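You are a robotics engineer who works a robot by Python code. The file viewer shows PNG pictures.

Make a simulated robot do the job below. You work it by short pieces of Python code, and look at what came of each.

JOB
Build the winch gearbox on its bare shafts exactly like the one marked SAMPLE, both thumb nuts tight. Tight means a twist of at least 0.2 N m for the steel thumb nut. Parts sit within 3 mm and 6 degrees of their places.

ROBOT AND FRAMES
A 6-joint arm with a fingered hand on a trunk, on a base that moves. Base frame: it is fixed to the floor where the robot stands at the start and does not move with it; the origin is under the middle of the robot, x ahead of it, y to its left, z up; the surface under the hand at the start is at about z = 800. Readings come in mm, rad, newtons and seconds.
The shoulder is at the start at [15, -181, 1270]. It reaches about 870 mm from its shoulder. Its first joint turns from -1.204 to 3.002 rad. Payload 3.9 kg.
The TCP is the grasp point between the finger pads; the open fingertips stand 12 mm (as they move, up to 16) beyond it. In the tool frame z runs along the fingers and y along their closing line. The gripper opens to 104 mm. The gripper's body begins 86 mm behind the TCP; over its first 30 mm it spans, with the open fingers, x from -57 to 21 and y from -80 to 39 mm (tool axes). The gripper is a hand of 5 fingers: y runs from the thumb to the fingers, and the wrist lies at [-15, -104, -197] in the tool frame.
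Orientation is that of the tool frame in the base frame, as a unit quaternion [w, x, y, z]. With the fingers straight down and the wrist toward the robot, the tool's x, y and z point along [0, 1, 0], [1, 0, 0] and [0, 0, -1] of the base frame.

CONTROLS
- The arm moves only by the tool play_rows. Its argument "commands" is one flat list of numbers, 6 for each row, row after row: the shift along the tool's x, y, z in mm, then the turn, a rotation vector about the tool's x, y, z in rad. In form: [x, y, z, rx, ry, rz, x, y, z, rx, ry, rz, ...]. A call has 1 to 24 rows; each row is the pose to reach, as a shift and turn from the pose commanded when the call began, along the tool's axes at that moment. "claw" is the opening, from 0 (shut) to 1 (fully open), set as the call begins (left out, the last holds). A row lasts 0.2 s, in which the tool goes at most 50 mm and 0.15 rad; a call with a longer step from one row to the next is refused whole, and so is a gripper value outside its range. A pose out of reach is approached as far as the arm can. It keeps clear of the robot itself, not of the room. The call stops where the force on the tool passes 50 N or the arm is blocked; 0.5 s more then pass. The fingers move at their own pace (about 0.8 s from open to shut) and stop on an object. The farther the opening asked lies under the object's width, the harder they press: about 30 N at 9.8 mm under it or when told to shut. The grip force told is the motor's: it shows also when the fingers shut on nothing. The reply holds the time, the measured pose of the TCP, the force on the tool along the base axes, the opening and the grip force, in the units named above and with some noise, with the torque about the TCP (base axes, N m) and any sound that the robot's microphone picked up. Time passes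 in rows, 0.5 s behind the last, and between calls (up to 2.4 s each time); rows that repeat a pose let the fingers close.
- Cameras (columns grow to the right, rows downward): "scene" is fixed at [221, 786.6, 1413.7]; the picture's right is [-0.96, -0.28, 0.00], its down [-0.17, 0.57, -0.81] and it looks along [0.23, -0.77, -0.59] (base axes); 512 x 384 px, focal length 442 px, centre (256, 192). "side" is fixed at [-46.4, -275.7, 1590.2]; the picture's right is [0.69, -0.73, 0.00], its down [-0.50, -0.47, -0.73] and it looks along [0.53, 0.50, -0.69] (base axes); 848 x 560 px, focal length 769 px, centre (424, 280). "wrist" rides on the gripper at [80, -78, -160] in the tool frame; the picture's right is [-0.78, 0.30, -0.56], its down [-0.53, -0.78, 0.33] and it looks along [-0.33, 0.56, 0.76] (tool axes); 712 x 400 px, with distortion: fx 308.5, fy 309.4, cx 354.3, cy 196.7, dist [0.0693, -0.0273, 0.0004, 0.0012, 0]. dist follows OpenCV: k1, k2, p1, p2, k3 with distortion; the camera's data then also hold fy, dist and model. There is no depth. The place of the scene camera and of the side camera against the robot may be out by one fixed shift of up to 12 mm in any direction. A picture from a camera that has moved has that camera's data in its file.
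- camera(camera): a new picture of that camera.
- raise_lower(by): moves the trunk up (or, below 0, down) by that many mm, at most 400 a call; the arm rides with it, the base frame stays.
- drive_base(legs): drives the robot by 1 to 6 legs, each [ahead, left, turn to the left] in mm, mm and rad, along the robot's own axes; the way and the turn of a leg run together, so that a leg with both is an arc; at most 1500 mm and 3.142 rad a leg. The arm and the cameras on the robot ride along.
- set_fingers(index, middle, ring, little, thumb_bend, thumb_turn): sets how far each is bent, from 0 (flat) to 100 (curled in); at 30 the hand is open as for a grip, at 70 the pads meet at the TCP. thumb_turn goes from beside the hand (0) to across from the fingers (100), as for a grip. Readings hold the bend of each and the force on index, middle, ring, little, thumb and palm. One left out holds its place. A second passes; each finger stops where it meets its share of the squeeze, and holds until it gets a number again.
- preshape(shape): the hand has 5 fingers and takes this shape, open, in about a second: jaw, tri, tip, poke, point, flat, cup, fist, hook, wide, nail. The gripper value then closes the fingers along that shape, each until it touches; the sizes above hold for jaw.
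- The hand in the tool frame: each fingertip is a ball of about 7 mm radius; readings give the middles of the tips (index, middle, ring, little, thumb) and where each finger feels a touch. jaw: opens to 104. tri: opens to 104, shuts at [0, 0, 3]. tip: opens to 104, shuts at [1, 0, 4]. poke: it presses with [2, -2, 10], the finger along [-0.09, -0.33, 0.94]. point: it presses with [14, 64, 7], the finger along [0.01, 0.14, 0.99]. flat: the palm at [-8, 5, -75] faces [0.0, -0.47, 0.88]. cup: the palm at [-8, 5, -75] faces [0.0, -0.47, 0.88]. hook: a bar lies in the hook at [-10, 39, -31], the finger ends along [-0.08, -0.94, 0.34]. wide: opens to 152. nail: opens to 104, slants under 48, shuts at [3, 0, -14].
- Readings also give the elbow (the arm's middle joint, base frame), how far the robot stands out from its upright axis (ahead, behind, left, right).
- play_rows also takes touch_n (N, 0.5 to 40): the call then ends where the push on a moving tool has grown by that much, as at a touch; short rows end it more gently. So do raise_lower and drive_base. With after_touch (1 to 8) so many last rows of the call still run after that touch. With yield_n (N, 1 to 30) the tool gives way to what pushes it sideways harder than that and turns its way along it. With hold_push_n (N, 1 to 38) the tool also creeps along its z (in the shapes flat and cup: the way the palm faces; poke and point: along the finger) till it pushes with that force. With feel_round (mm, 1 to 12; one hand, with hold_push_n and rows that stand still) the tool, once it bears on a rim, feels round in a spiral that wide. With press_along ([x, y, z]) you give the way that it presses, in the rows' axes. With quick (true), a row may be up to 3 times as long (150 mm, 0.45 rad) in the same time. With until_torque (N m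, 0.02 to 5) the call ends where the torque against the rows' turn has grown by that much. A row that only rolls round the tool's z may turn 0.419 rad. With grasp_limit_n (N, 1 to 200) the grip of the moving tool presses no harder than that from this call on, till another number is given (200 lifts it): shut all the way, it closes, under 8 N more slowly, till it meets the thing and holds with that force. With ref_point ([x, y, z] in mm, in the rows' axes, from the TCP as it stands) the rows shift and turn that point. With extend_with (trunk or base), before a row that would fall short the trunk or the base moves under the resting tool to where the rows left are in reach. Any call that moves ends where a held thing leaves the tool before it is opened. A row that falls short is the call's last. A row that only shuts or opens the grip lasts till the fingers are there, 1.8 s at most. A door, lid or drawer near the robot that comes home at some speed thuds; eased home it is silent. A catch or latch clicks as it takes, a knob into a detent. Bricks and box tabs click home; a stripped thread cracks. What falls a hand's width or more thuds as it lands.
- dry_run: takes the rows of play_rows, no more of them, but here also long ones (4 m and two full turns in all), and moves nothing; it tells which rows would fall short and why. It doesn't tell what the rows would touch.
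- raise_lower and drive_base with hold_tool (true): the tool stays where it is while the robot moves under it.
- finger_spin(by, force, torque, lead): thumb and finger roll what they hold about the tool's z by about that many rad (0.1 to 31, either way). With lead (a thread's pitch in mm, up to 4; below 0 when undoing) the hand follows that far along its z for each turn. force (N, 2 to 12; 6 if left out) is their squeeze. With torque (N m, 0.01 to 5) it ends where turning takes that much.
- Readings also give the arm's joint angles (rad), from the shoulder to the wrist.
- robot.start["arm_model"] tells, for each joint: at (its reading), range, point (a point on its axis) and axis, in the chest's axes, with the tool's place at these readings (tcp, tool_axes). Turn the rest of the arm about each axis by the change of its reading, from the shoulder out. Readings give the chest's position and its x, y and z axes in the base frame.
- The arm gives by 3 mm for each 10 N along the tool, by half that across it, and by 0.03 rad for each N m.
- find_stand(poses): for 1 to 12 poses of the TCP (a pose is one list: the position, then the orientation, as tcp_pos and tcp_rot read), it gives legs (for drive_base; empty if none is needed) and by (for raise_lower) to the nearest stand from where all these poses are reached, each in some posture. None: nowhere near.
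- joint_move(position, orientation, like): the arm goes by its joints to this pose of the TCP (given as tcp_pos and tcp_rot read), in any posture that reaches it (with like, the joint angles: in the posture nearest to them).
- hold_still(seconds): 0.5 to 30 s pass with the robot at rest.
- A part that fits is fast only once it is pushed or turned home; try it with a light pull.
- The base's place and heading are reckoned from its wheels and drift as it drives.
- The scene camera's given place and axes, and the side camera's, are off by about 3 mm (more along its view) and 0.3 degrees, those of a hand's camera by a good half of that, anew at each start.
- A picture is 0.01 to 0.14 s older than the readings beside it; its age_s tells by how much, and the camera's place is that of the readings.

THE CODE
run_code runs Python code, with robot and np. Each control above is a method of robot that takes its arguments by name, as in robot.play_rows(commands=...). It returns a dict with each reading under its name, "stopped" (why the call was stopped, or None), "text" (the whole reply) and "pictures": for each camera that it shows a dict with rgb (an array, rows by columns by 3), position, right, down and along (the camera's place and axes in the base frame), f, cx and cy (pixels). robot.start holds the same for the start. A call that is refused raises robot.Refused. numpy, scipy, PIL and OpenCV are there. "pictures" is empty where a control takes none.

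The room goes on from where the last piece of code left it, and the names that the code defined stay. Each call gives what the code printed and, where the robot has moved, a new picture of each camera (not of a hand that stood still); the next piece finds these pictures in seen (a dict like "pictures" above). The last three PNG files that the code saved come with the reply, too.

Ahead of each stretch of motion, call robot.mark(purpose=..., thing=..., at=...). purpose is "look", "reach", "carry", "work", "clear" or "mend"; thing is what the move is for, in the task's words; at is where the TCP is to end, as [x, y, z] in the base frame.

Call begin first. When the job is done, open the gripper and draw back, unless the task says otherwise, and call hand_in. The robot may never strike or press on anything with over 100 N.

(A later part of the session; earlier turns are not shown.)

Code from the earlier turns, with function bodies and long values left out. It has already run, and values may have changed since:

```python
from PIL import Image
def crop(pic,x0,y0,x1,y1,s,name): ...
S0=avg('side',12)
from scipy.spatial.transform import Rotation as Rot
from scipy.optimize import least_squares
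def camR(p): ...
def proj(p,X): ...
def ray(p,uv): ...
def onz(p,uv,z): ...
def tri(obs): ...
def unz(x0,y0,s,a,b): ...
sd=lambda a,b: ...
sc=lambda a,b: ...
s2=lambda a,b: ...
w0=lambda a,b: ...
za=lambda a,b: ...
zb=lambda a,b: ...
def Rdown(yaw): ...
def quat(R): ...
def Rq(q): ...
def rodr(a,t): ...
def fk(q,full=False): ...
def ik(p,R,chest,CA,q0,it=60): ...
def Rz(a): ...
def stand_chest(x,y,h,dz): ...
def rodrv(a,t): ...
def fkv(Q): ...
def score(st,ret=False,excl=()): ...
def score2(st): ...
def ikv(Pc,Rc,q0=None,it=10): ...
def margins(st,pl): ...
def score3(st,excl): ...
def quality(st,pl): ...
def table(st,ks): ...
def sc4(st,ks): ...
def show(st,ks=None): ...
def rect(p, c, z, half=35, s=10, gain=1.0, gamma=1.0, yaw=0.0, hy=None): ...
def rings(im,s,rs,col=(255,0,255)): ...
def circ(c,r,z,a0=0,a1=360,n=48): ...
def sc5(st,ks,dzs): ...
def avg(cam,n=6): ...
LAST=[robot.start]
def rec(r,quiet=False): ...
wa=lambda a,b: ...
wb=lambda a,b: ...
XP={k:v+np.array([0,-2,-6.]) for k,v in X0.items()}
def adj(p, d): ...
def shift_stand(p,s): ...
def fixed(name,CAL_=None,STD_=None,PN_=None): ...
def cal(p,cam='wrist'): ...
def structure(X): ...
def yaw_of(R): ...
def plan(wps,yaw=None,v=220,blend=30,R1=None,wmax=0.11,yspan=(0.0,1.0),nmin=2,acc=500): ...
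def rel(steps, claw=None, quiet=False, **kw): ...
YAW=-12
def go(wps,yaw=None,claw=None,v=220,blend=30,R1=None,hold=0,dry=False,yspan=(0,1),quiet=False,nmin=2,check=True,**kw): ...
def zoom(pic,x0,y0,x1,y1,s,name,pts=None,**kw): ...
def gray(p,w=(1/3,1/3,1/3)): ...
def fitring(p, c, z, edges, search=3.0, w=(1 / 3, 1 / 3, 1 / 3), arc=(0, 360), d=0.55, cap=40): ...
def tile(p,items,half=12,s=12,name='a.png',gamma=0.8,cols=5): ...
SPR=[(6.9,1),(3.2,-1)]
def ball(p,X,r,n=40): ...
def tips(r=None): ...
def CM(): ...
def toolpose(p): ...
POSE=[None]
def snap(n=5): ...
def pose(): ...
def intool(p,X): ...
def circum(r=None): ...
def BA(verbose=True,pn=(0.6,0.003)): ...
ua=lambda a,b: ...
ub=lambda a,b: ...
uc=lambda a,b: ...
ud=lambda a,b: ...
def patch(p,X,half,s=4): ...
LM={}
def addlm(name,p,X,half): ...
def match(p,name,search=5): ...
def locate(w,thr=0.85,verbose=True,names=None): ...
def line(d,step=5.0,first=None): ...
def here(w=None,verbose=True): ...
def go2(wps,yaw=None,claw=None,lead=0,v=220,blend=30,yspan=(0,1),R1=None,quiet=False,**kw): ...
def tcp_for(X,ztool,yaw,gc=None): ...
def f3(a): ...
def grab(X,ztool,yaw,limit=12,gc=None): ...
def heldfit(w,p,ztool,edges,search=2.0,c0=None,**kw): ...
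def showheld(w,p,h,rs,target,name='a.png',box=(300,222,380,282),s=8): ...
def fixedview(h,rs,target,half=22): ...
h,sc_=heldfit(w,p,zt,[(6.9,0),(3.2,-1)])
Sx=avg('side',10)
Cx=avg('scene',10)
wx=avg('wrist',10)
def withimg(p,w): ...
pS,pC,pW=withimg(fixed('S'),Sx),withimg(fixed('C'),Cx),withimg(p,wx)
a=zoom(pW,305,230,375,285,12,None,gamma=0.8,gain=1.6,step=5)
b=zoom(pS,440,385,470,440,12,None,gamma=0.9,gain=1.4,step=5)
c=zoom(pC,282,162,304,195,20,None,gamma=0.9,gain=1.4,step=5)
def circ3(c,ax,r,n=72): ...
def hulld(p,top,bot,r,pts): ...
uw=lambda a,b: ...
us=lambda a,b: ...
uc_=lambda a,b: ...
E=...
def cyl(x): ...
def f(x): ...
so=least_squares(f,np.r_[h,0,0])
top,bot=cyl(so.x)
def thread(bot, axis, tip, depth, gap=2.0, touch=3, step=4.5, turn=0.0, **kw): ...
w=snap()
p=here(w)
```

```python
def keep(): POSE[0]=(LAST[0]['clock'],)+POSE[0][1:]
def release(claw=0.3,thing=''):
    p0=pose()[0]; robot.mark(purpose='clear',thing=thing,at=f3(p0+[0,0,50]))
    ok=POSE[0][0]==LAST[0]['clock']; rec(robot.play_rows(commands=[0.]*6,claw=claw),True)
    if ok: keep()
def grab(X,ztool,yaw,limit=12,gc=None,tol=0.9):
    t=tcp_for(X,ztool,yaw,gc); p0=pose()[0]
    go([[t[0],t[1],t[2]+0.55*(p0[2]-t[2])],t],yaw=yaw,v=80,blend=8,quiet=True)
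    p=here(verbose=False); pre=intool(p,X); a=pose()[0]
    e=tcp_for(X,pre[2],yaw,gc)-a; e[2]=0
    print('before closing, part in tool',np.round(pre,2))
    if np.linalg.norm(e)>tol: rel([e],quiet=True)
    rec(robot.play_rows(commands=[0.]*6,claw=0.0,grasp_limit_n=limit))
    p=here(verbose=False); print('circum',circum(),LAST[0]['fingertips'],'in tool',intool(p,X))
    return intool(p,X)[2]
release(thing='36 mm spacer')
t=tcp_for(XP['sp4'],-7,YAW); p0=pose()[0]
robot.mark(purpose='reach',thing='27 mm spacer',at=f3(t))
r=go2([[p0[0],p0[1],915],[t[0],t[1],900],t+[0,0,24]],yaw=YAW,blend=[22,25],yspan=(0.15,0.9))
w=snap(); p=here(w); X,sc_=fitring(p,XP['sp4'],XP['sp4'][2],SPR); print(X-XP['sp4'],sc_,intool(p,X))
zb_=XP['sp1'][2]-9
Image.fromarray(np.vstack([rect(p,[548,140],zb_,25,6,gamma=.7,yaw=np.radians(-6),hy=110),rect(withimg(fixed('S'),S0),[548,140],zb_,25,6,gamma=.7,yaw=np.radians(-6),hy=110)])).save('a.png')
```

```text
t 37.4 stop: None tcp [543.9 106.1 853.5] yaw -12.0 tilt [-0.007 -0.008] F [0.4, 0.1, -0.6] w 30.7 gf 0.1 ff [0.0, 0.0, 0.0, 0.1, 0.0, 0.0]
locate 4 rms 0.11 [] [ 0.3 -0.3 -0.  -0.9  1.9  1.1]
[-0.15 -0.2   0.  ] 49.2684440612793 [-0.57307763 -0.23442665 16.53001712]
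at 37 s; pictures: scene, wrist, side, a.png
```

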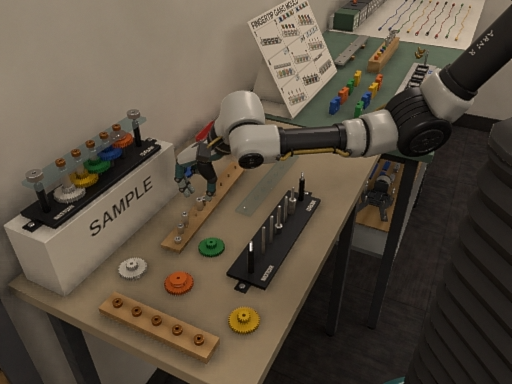

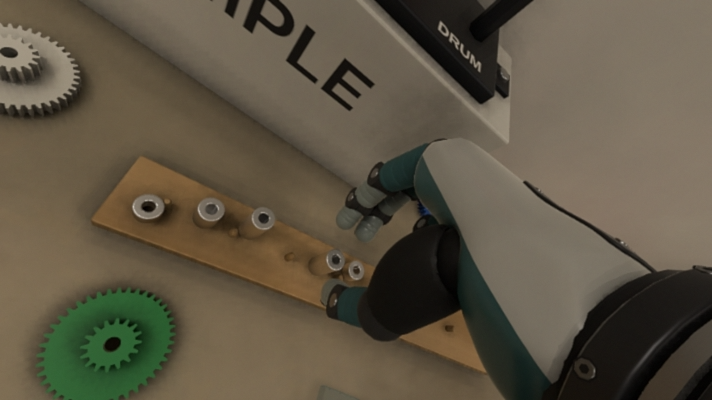

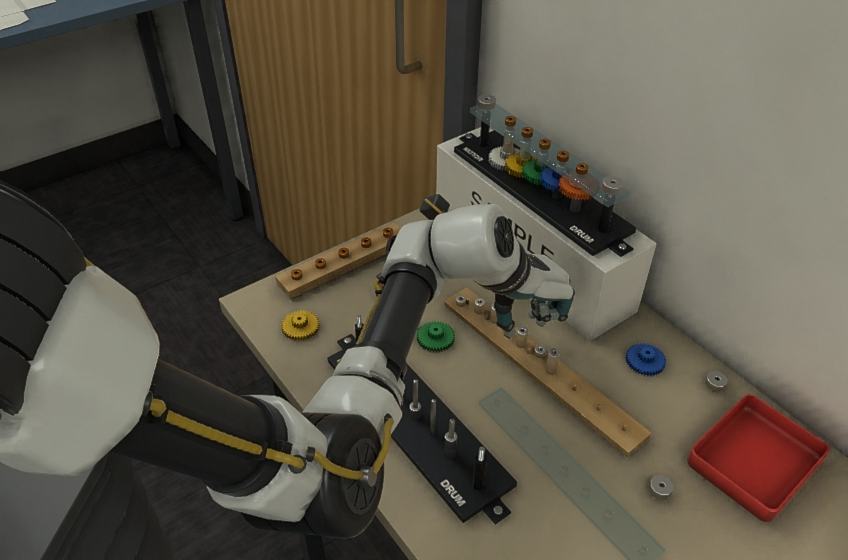

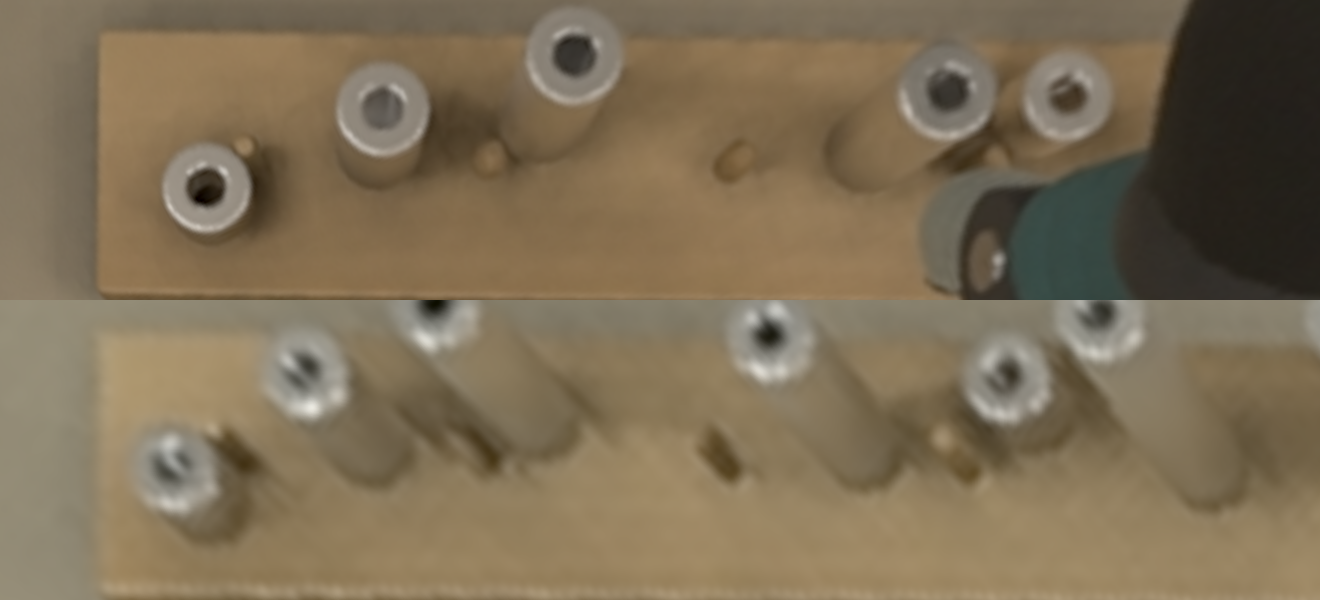

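```python
for n in ('sp1','sp2','sp3'):
    X_,_=fitring(p,XP[n],XP[n][2],SPR); print(n,X_-XP[n]); addlm(n,p,XP[n],7.5)
addlm('green',p,XP['green'],10)
def carry(shaft,L,zt,yaw,thing,gap=6,lift=None,v=180,via=None,over=8,gc=None):
    s=XP[shaft]; p0=pose()[0]; t=tcp_for(s+[0,0,L+gap],zt,yaw,gc)
    robot.mark(purpose='carry',thing=thing,at=f3([t[0],t[1],t[2]-gap-30]))
    zz=max(t[2]+over,lift or 0)
    wp=[[p0[0],p0[1],zz]]+(via or [])+[[t[0],t[1],zz],t]
    return go2(wp,yaw=yaw,v=v,blend=[35]+[40]*len(via or [])+[6],yspan=(0.1,0.9))
def inspect_sp(shaft,L,zt,edges=[(6.9,0),(3.2,-1)],rs=None):
    s=XP[shaft]; w=snap(6); p=here(w); h,sc_=heldfit(w,p,zt,edges); print('held',np.round(h,2),round(sc_),np.round(intool(p,h),2),circum(),'to go',np.round(s+[0,0,L]-h,2))
    rs=rs or [(7,0),(7,L)]
    Image.fromarray(np.hstack([showheld(w,p,h,rs,s,None)]+fixedview(h,rs,s))).save('a.png'); return h,p
zt=grab(X,-7,YAW); LM.pop('sp4',None)
r=carry('sh4',27,zt,YAW,'27 mm spacer',lift=905)
h,p=inspect_sp('sh4',27,zt)
```

```text
sp1 [0.2 0.  0. ]
sp2 [ 0.3  -0.05  0.  ]
sp3 [ 0.15 -0.15  0.  ]
before closing, part in tool [ 0.23 -0.49 -8.08]
t 40.0 stop: None tcp [543.  106.1 830.7] yaw -12.0 tilt [ 0.001 -0.002] F [-0.7, 0.4, -0.3] w 5.5 gf 11.8 ff [4.7, 4.1, 0.1, 0.0, 8.5, 0.2]
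circum (array([-0.97138078, -0.2530338 ]), np.float64(11.79572260259001)) [[8.7, 6.5, 3.6], [-9.3, 8.1, 2.9], [-24.9, -6.5, -58.4], [-35.7, -7.1, -64.1], [0.1, -12.0, 1.6]] in tool [ 0.2726673  -0.77287626 -7.63508   ]
t 43.2 stop: None tcp [357.1  92.8 901.5] yaw -11.6 tilt [0.001 0.006] F [0.4, -1.1, -0.2] w 4.3 gf 12.6 ff [6.3, 6.7, 0.1, 0.0, 10.2, 0.1]
locate 15 rms 0.30 [] [-1.1 -0.4 -0.2 -1.3  3.   0.4]
held [358.5   92.46 909.27] 39 [-0.47  1.55 -7.63] (array([-0.60766871,  0.14616564]), np.float64(10.924710826390667)) to go [-0.79  1.89 -6.36]
at 43 s; pictures: scene, wrist, side, a.png
```

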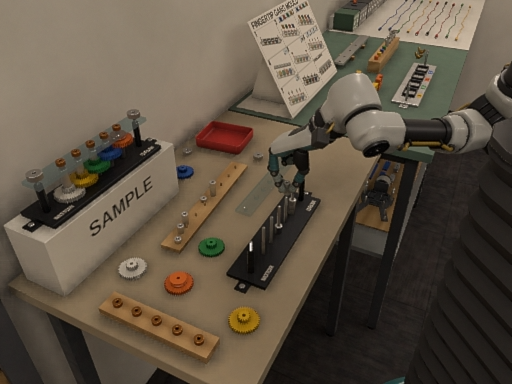

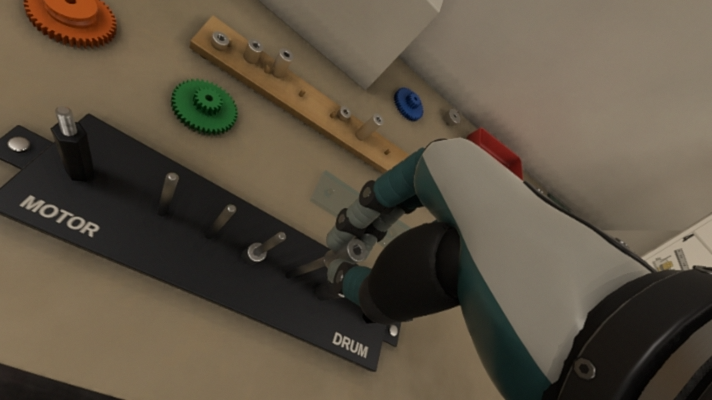

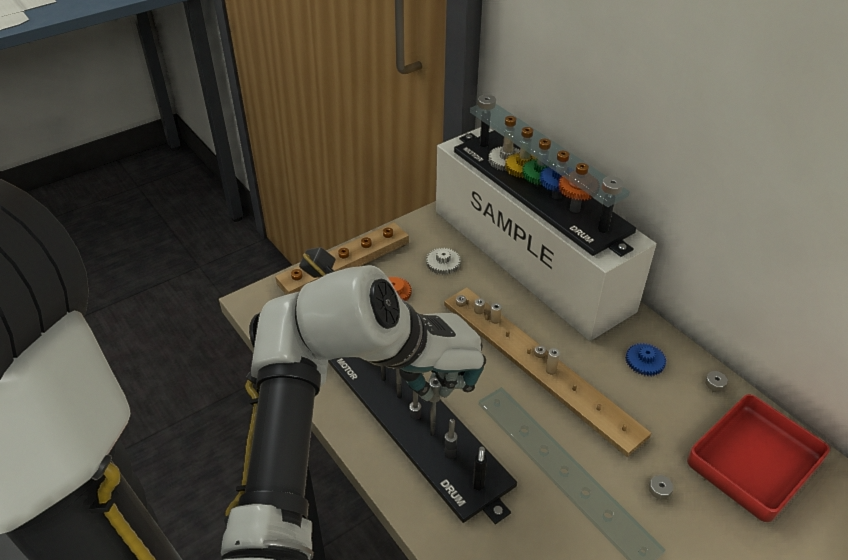

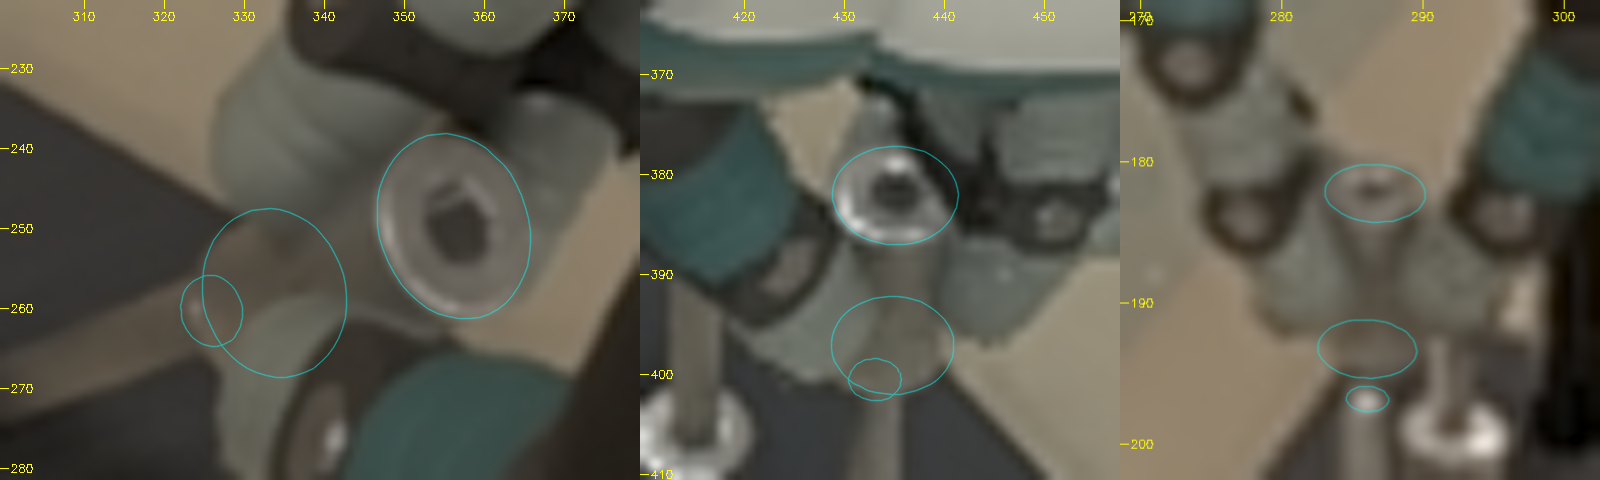

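```python
R=pose()[1]; bot=h+[0,0,-27]+R@np.array([0,-1.0,0])
r=thread(bot,h-bot,XP['sh4'],42)
w=snap(); p=here(w); print(pose()[0])
if r['stopped'] is None:
    release(thing='27 mm spacer')
    t=tcp_for(XP['sp5'],2.0,YAW); p0=pose()[0]
    robot.mark(purpose='reach',thing='9 mm spacer',at=f3(t))
    r=go2([[p0[0],p0[1],915],[t[0],t[1],900],t+[0,0,24]],yaw=YAW,blend=[22,25],yspan=(0.15,0.9))
    w=snap(); p=here(w); X,sc_=fitring(p,XP['sp5'],XP['sp5'][2],SPR); print(X-XP['sp5'],sc_,intool(p,X),r['fingertips'])
    zoom(w,280,200,420,320,6,'a.png',gamma=.7,lines=[proj(p,circ(X,7,X[2]))])
```

```text
t 46.0 stop: None tcp [357.   94.1 854.5] yaw -11.6 tilt [ 0.036 -0.007] F [0.9, -1.2, -0.3] w 4.9 gf 12.0 ff [7.2, 8.1, 0.0, 0.0, 10.3, 0.0]
locate 9 rms 0.18 [] [-0.6  1.1 -0.1  2.3  0.   1.7]
[356.84709533  94.92175218 853.40886684]
t 50.4 stop: None tcp [546.2  77.  845.7] yaw -11.9 tilt [-0.001  0.002] F [0.2, 0.0, -0.1] w 33.2 gf 0.0 ff [0.1, 0.1, 0.1, 0.0, 0.0, 0.1]
locate 4 rms 0.09 [] [-1.2  0.6  0.  -2.4 -0.2  0.7]
[-0.1 -0.2  0. ] 49.831342697143555 [ 0.66377175 -0.58016789 26.54185281] [[7.8, 22.6, 4.4], [-8.7, 22.8, 3.4], [-25.3, -7.0, -54.3], [-36.3, -8.7, -62.6], [0.3, -23.6, 2.8]]
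at 50 s; pictures: scene, wrist, side, a.png
```

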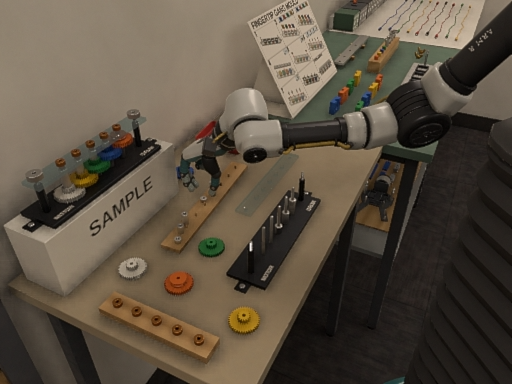

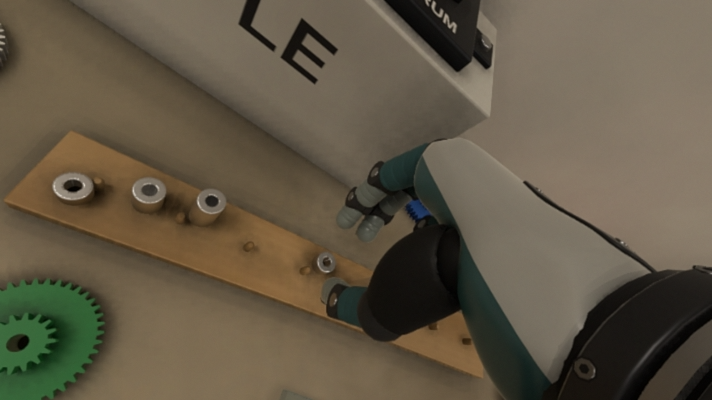

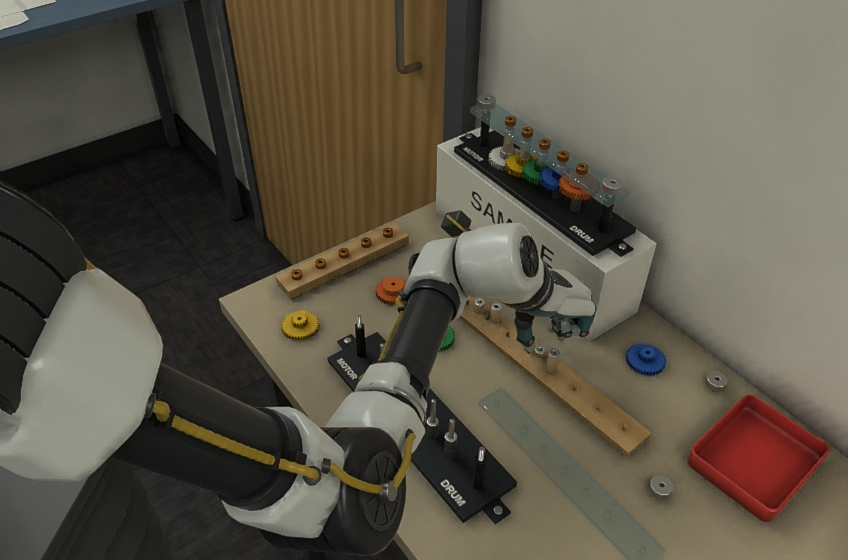

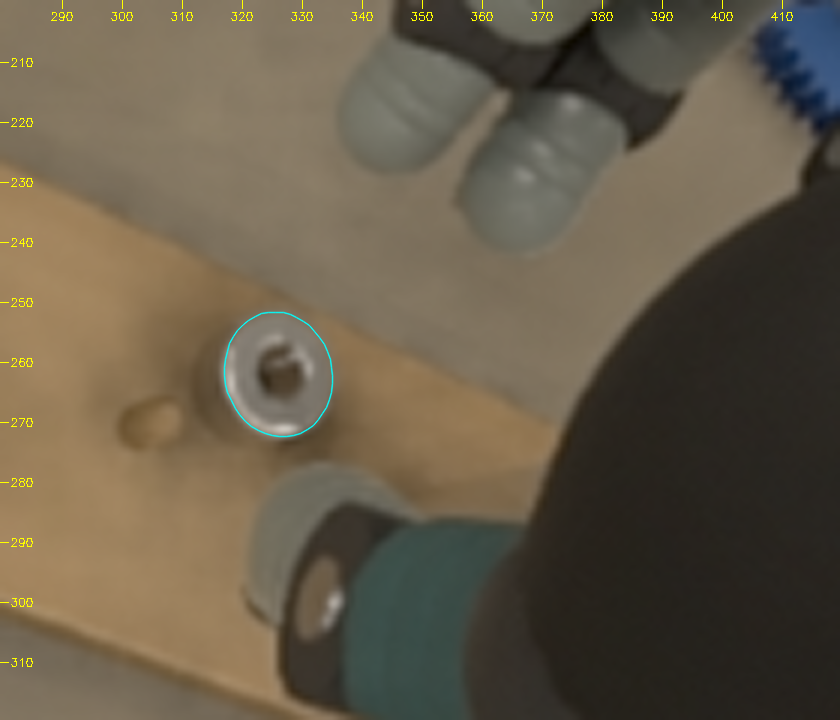

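```python
NRM=np.array([-0.04,-0.06,1.]); NRM/=np.linalg.norm(NRM); GO=np.array([-0.2,-0.2,3.2])
def Rg(yaw,n=None):
    n=NRM if n is None else n
    c=np.cross(n,[0,0,1.]); return Rdown(np.radians(yaw))@Rot.from_rotvec(c).as_matrix()
def tcpg(Xtop,d,yaw,n=None,go_=None):   # tip middles d below the part's top
    return np.array(Xtop)-[0,0,d]-Rg(yaw,n)@(GO if go_ is None else go_)
def tipsW():
    a,R=pose(); return a+np.array(LAST[0]['fingertips'])[[0,1,4]]@R.T
t=tcpg(X,2.4,YAW); p0=pose()[0]
r=go([[t[0],t[1],t[2]+12],t],R1=Rg(YAW),v=25,blend=6,claw=0.24,touch_n=3,yspan=(0,0.6))
w=snap(); p=here(w); X2,sc_=fitring(p,X,X[2],[(6.9,0),(3.2,-1)]); print(t,pose()[0],X2-X,np.round(tipsW()-X,1),r.get('touch'))
zoom(w,300,200,400,310,6,'a.png',gamma=.7,lines=[proj(p,circ(X2,7,X[2]))])
```

```text
t 52.5 stop: stopped in row 8: the force on the tool changed by as much as was asked; the commanded pose now lies on the row's line, as far along as the tool got tcp [546.1  78.1 825.7] yaw -11.9 tilt [0.064 0.023] F [0.6, 0.2, -0.3] w 25.3 gf 0.0 ff [0.1, 0.0, 0.0, 0.0, 0.3, 0.1]
locate 4 rms 0.11 [] [-0.2  0.6  0.5 -2.1  3.4  0.2]
[546.91433241  77.25797166 821.33839929] [545.81583309  78.09688533 826.10761424] [0.05 0.   0.  ] [[ 19.6   4.9   2.9]
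 [ 15.8 -11.3   2.4]
 [-21.1   5.7   1.3]] [None, None, None, None, [4.0, -23.9, 11.8]]
at 52 s; pictures: scene, wrist, side, a.png
```

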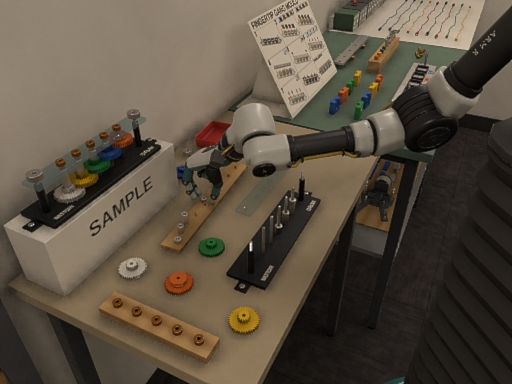

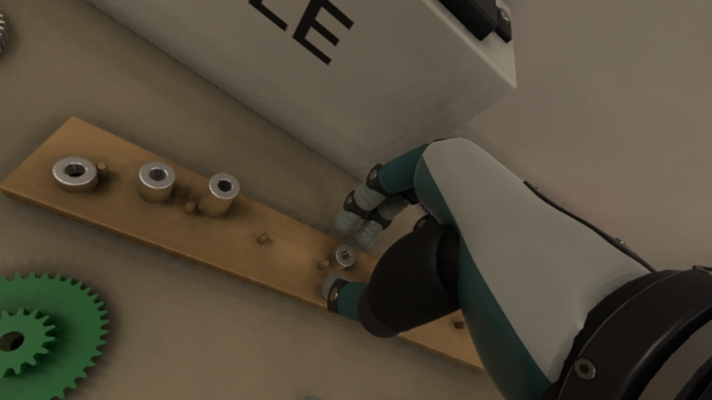

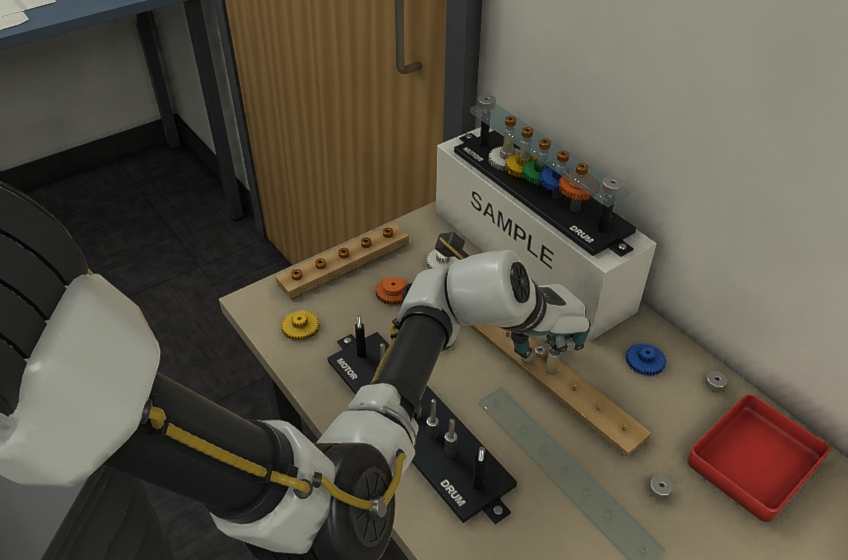

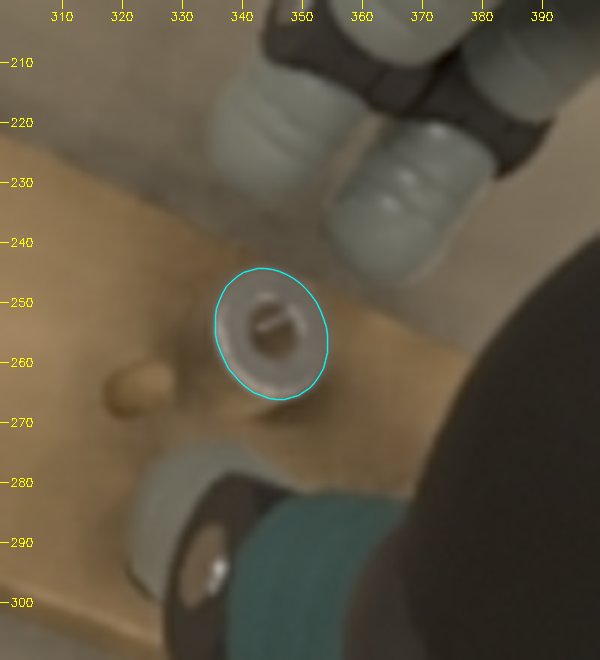

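```python
e=t-pose()[0]; e[2]=-0.3
r=rel([e],quiet=True)
r=rec(robot.play_rows(commands=[0.]*18,hold_push_n=5)); print(r.get('touch'),r['fingertips'],r.get('mean force'))
p=here(); print(np.round(tipsW()-X,1))
r=rec(robot.play_rows(commands=[0.]*12,claw=0.0,grasp_limit_n=6,hold_push_n=4)); print(r.get('touch'),r['fingertips'],r.get('mean force'))
w=snap(); p=here(w); print(np.round(tipsW()-X,1),circum())
X2,sc_=fitring(p,X,X[2],[(6.9,0),(3.2,-1)]); print(X2-X)
Image.fromarray(np.hstack([showheld(w,p,X2,[(7,0),(7,9)],X2-[0,0,100],None)]+fixedview(X2,[(7,0),(7,9)],X2-[0,0,100]))).save('a.png')
```

```text
t 54.3 stop: None tcp [547.2  77.7 824.6] yaw -11.9 tilt [0.064 0.026] F [-0.9, 0.8, 4.7] w 25.2 gf 0.0 ff [0.0, 0.0, 0.0, 0.0, 5.1, 0.0]
[None, None, None, None, [4.4, -23.9, 11.7]] [[8.1, 19.2, 4.1], [-8.5, 18.8, 4.0], [-25.3, -7.0, -54.3], [-36.4, -8.3, -62.0], [-0.6, -21.2, 2.8]] [-0.68, 0.65, 3.79]
locate 4 rms 0.10 [] [-0.3  0.1 -1.2 -0.3  0.8 -0.6]
[[ 21.5   4.1   2.6]
 [ 17.7 -12.1   2. ]
 [-19.8   4.    1.2]]
t 55.8 stop: None tcp [548.1  76.5 824.2] yaw -12.1 tilt [0.064 0.026] F [-1.7, 0.4, 2.9] w 6.7 gf 6.7 ff [3.3, 1.9, 0.0, 0.1, 7.2, 0.1]
[[6.1, 5.0, 4.1], [-4.6, 4.1, 3.9], None, None, [1.6, -8.7, 5.9]] [[9.0, 9.2, 4.3], [-9.0, 7.8, 3.1], [-25.7, -7.5, -58.2], [-35.4, -7.8, -64.1], [0.5, -10.9, 2.9]] [-0.93, 0.37, 3.42]
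locate 3 rms 0.11 [] [-0.1 -0.1  0.   0.2  0.2  0.5]
[[ 11.9   6.7   1. ]
 [  6.7 -10.6   1.4]
 [ -9.6   2.5   0.8]] (array([0.59040869, 0.90903115]), np.float64(11.809377226343646))
[1.85 0.2  0.  ]
at 56 s; pictures: scene, wrist, side, a.png
```

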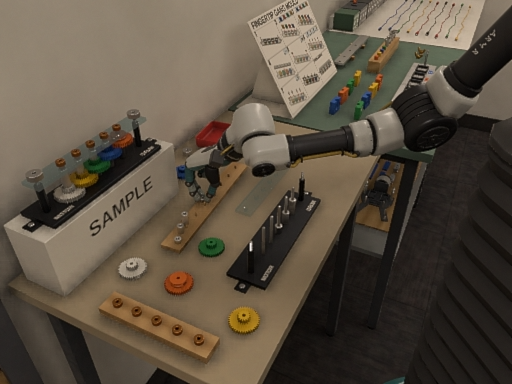

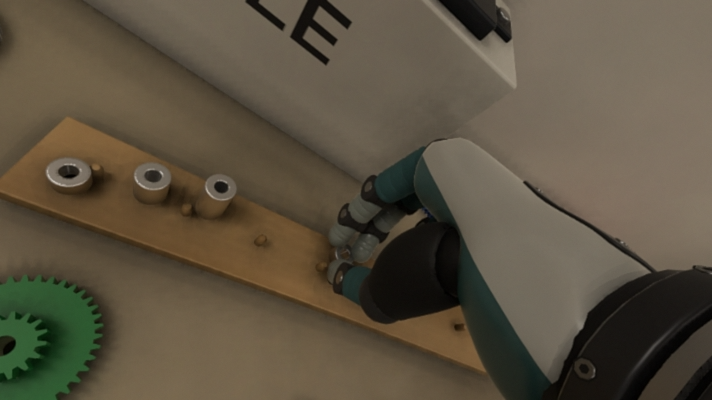

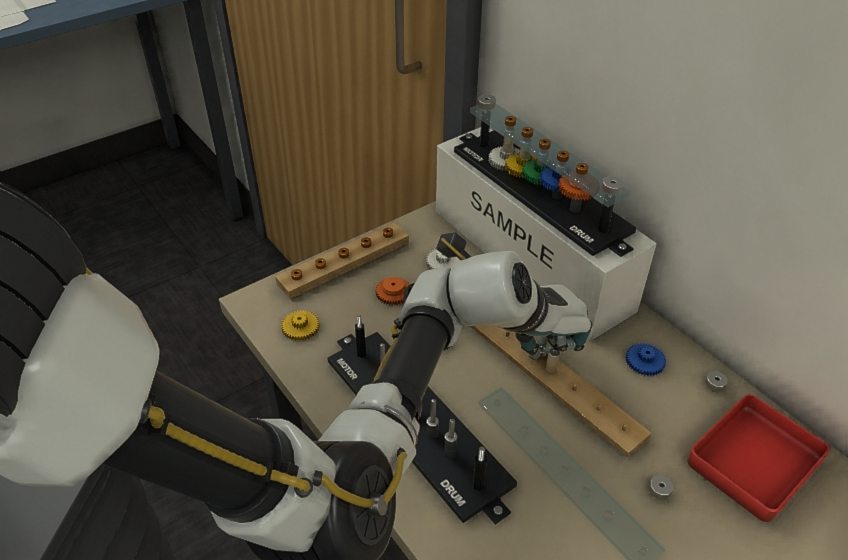

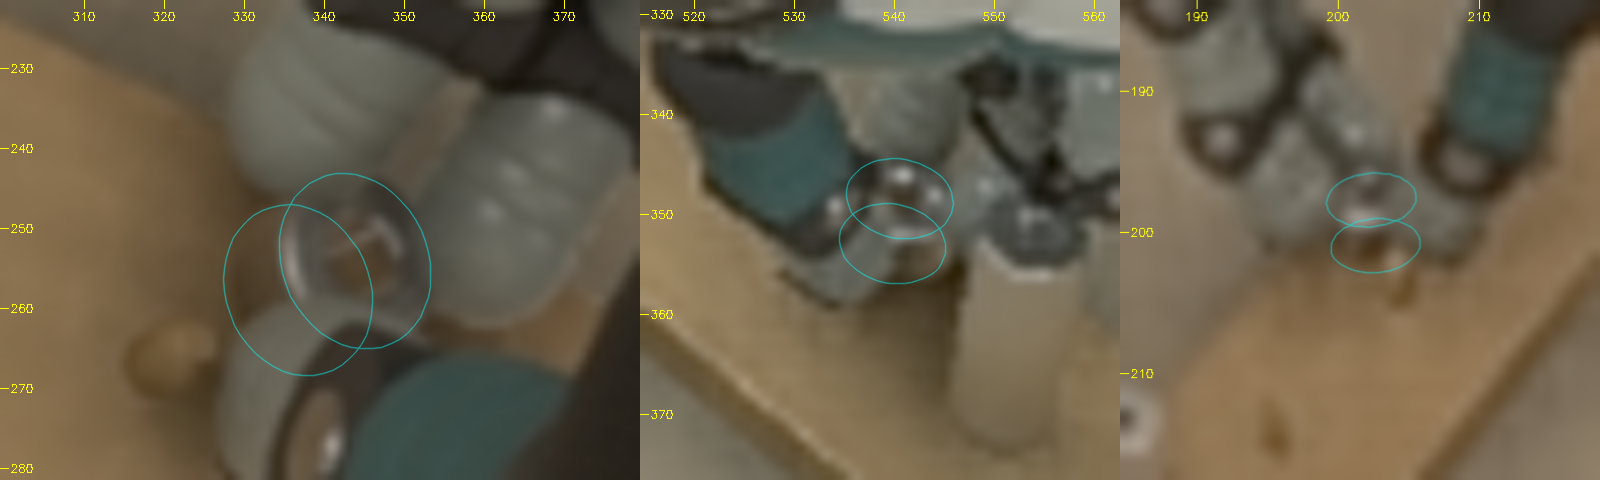

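```python
zt=intool(p,X2)[2]; print(intool(p,X2))
robot.mark(purpose='carry',thing='9 mm spacer',at=f3(XP['sh2']+[0,0,-22]))
r=rel([[0,0,2],[0,0,6],[0,0,12]]); print(r.get('touch'),r['fingertips'])
w=snap(); p=here(w); h,sc_=heldfit(w,p,zt,[(6.9,0),(3.2,-1)]); print(intool(p,h),circum())
Image.fromarray(np.hstack([showheld(w,p,h,[(7,0),(7,9)],h-[0,0,100],None)]+fixedview(h,[(7,0),(7,9)],h-[0,0,100]))).save('a.png')
```

```text
[0.5350119  0.67080405 4.41363737]
t 57.0 stop: None tcp [546.6  76.  834.9] yaw -12.1 tilt [0.065 0.022] F [1.0, 0.1, -0.1] w 5.5 gf 5.8 ff [3.5, 1.2, 0.0, 0.0, 2.3, 0.0]
[[5.9, 9.0, 10.3], [-3.9, 1.4, 7.3], None, None, [-0.2, -1.0, 4.5]] [[8.9, 7.3, 3.9], [-8.0, 4.9, 2.8], [-24.8, -6.0, -65.2], [-37.1, -7.2, -70.2], [-0.3, -6.7, 1.5]]
locate 3 rms 0.10 [] [-0.4 -0.9  0.2  1.6  0.1  1.6]
[1.09747395 4.81157383 4.55643304] (array([0.96217602, 2.49342719]), np.float64(9.279665497045624))
at 57 s; pictures: scene, wrist, side, a.png
```

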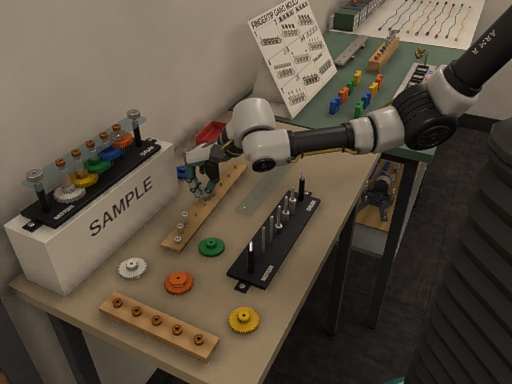

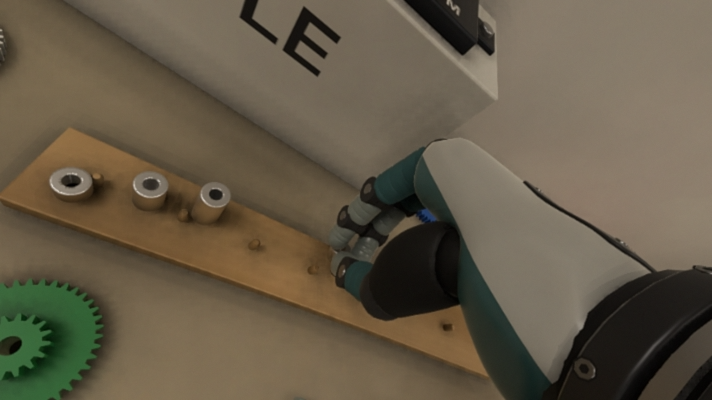

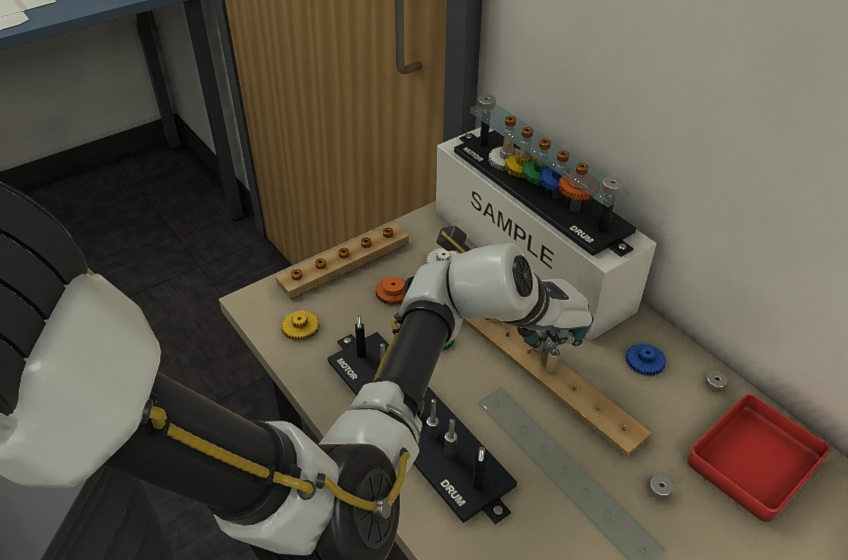

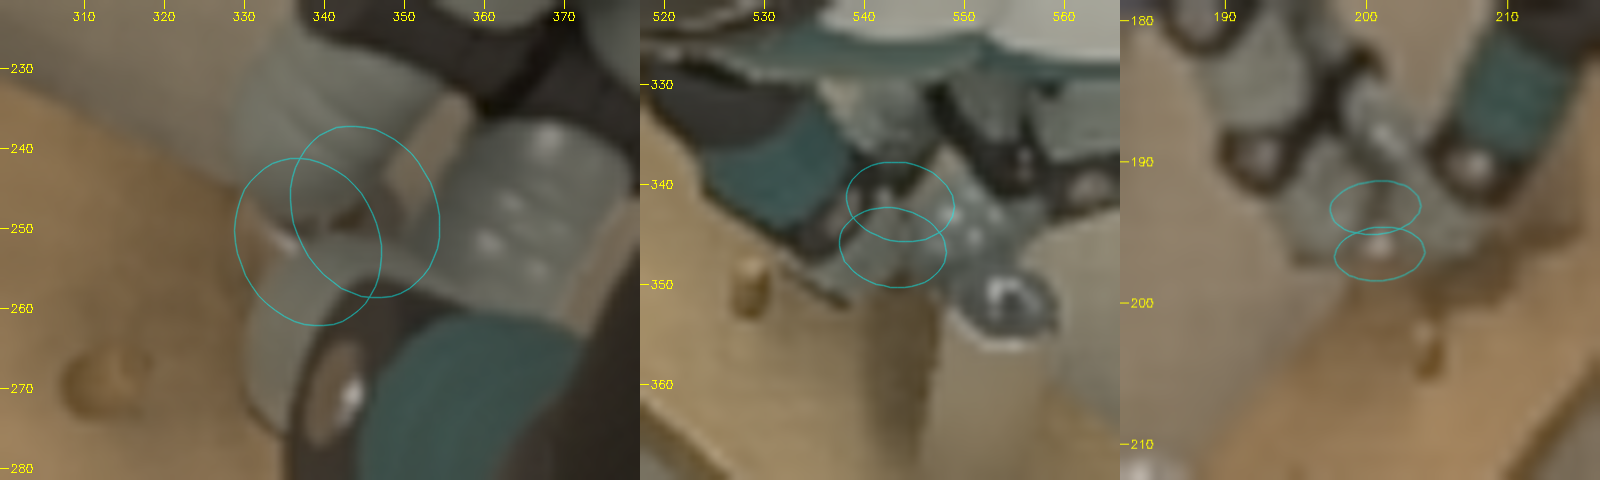

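```python
Sx=avg('side',10); Cx=avg('scene',10); wx=avg('wrist',10)
a=zoom(wx,310,225,375,280,12,None,gamma=0.8,gain=1.6,step=5)
b=zoom(Sx,525,325,565,380,12,None,gamma=0.9,gain=1.4,step=5)
c=zoom(Cx,190,180,215,213,20,None,gamma=0.9,gain=1.4,step=5)
Image.fromarray(np.hstack([a,b,c])).save('a.png')
```

```text
at 57 s; pictures: a.png
```

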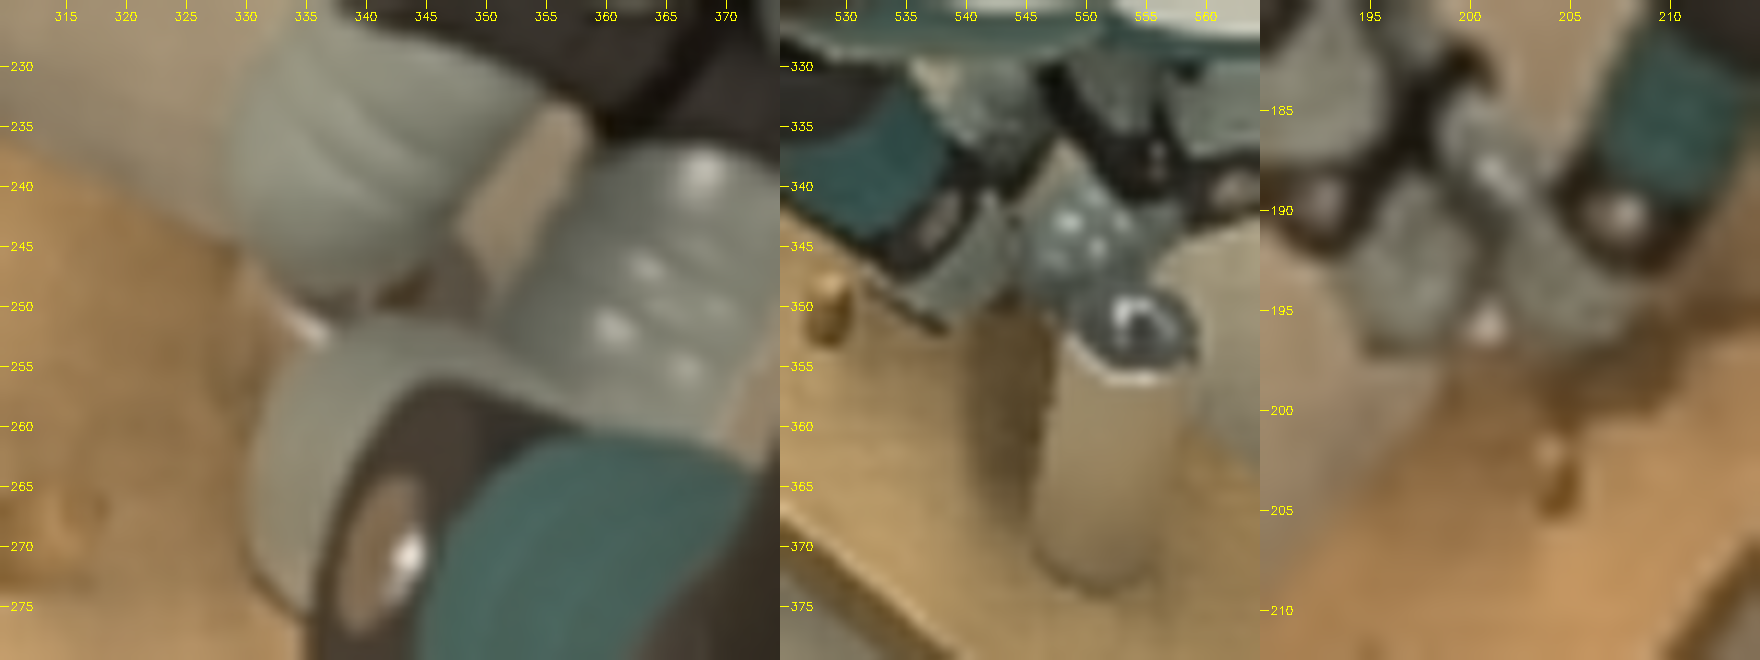

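```python
robot.mark(purpose='mend',thing='9 mm spacer',at=f3(pose()[0]-[0,0,9]))
r=rel([[0,0,-3],[0,0,-5.5],[0,0,-7.5],[0,0,-9],[0,0,-10.5]],touch_n=1.5); print(r.get('touch'),r['fingertips'])
r=rec(robot.play_rows(commands=[0.]*6,claw=0.26)); print(r.get('touch'),r['fingertips'])
w=snap(); p=here(w); X2,sc_=fitring(p,X,X[2],[(6.9,0),(3.2,-1)],search=6); print(X2-X,sc_,intool(p,X2))
Image.fromarray(np.hstack([showheld(w,p,X2,[(7,0),(7,9)],X2-[0,0,100],None)]+fixedview(X2,[(7,0),(7,9)],X2-[0,0,100]))).save('a.png')
```

```text
t 58.2 stop: stopped in row 4: the force on the tool changed by as much as was asked; the commanded pose now lies on the row's line, as far along as the tool got tcp [547.3  77.2 830.6] yaw -12.1 tilt [0.064 0.026] F [-0.3, 0.2, -0.8] w 4.3 gf 5.9 ff [3.9, 1.6, 0.0, 0.0, 2.9, 0.1]
[[5.9, 9.2, 11.3], [-3.9, 1.8, 7.3], None, None, [0.3, -1.3, 3.9]] [[8.9, 7.3, 3.9], [-9.3, 3.8, 2.1], [-25.4, -3.7, -65.0], [-36.7, -6.2, -69.9], [-0.2, -6.7, 0.8]]
t 59.8 stop: None tcp [547.3  77.3 830.7] yaw -12.0 tilt [0.065 0.022] F [0.8, 0.3, 0.5] w 27.2 gf 0.1 ff [0.0, 0.0, 0.1, 0.0, 0.1, 0.1]
None [[8.6, 21.1, 4.3], [-9.2, 19.9, 3.6], [-24.5, -6.2, -55.7], [-36.1, -9.7, -63.4], [-0.1, -20.7, 3.2]]
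locate 3 rms 0.10 [] [-0.9  1.3  0.4 -2.9 -0.1  0.4]
[4.   0.95 0.  ] 36.39943885803223 [ 1.18249981  1.98732319 10.41955745]
at 60 s; pictures: scene, wrist, side, a.png
```

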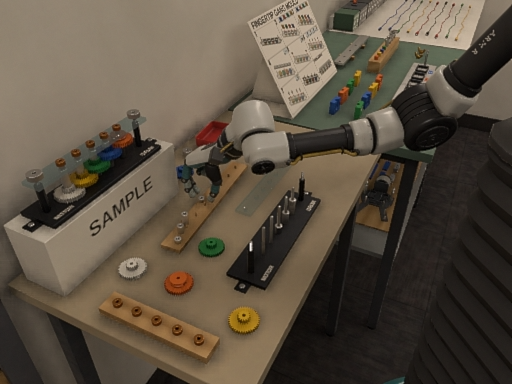

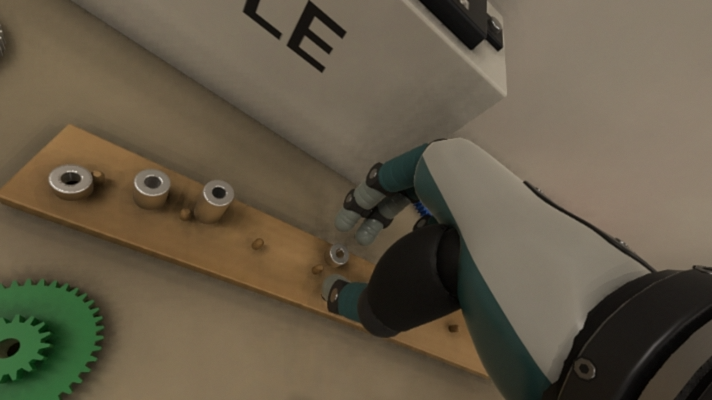

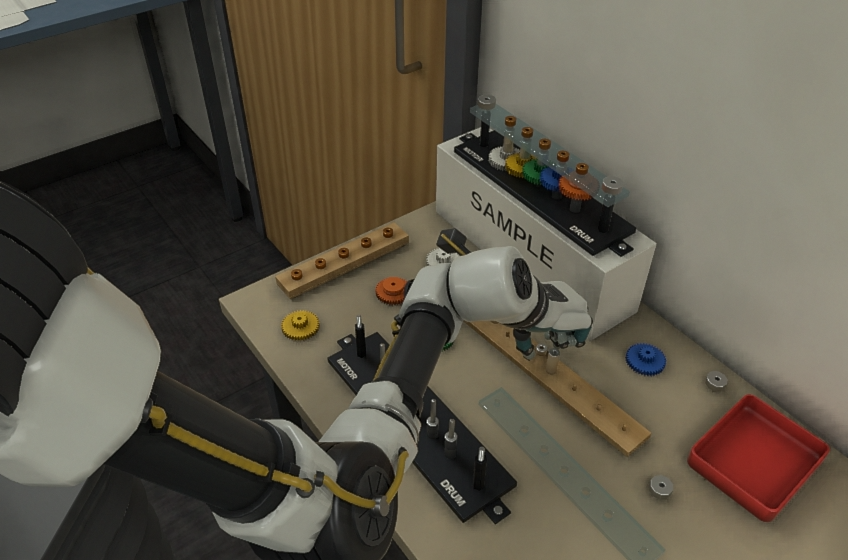

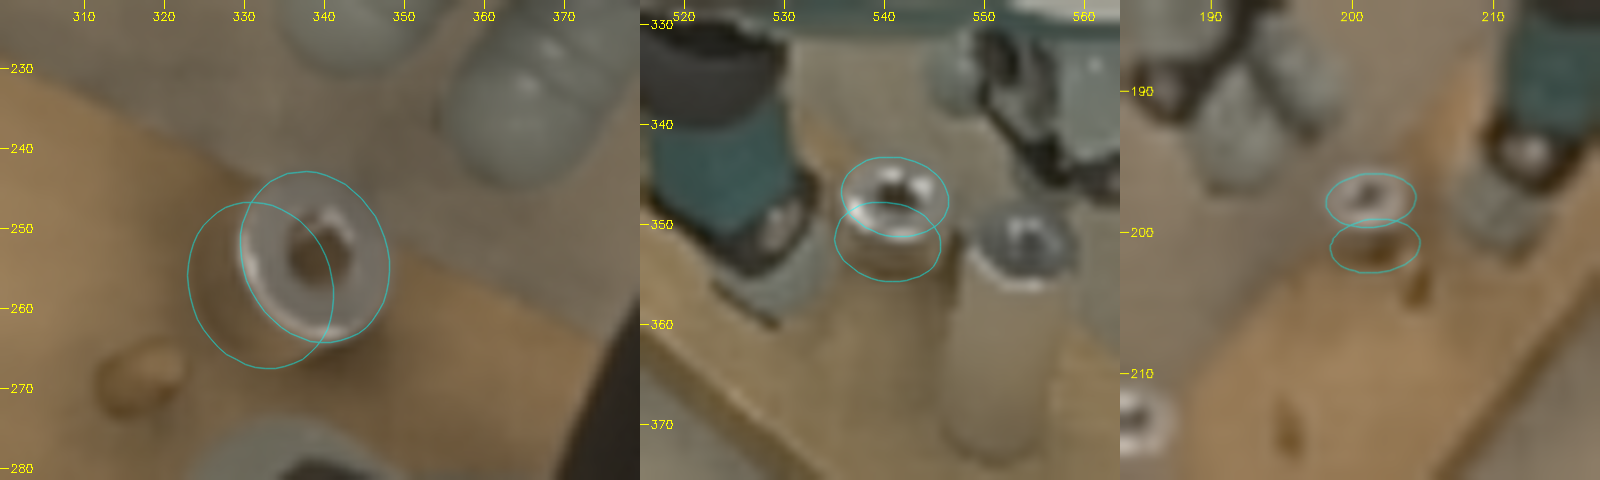

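```python
XP['sp5']=X2.copy(); LM.pop('sp5',None); X=X2.copy()
robot.mark(purpose='mend',thing='9 mm spacer',at=f3([X[0],X[1],815]))
t=X+Rdown(np.radians(YAW))@np.array([-2,0,0]); t[2]=840
r=go([t],yaw=YAW,v=60,quiet=True)
r=rec(robot.preshape(shape='nail')); print(r['fingertips'],r['bend'])
r=rel([[0,0,-1],[0,0,-2.5],[0,0,-4],[0,0,-5]],claw=0.25); print(r['fingertips'],r['bend'])
w=snap(); p=here(w); Sx=avg('side',8); Cx=avg('scene',8)
tp=pose()[0]+np.array(r['fingertips'])@pose()[1].T
a=zoom(w,310,205,400,305,7,None,gamma=0.8,gain=1.5,lines=[ball(p,tp[i],7) for i in (0,4)])
b=zoom(Sx,510,305,580,375,10,None,gamma=0.9,gain=1.4)
c=zoom(Cx,180,170,225,205,20,None,gamma=0.9,gain=1.4,step=5)
Image.fromarray(np.hstack([a,b])).save('a.png'); Image.fromarray(c).save('b.png')
```

```text
t 61.5 stop: None tcp [549.9  75.2 839.7] yaw -11.9 tilt [0.004 0.001] F [0.4, 0.3, -0.1] w 99.3 gf 0.0 ff [0.0, 0.0, 0.1, 0.0, 0.0, 0.0]
[[1.3, 58.0, 3.2], [-9.1, -3.1, -46.0], [-24.7, -7.1, -55.0], [-36.4, -9.3, -61.8], [0.2, -59.2, 1.3]] [31.0, 92.0, 95.0, 96.0, 33.0, 98.0]
t 62.8 stop: None tcp [549.6  74.7 835.2] yaw -11.9 tilt [0.004 0.001] F [-0.3, 0.1, 1.2] w 31.4 gf 1.2 ff [0.0, 0.0, 0.1, 0.1, 0.1, 0.0]
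[[1.6, 20.9, -13.8], [-8.5, -3.9, -46.2], [-24.7, -7.1, -55.0], [-36.4, -9.3, -61.8], [2.4, -23.9, -15.4]] [71.0, 93.0, 95.0, 96.0, 48.0, 100.0]
code29:5: RuntimeWarning: overflow encountered in cast
  uv=proj(p,np.stack([X[0]+A,X[1]+B,np.full_like(A,X[2])],-1).reshape(-1,3)).reshape(A.shape+(2,)).astype(np.float32)
locate 3 rms 0.06 [] [ 0.2 -0.1 -0.4  0.  -0.4  1.1]
at 63 s; pictures: scene, wrist, side, a.png, b.png
```

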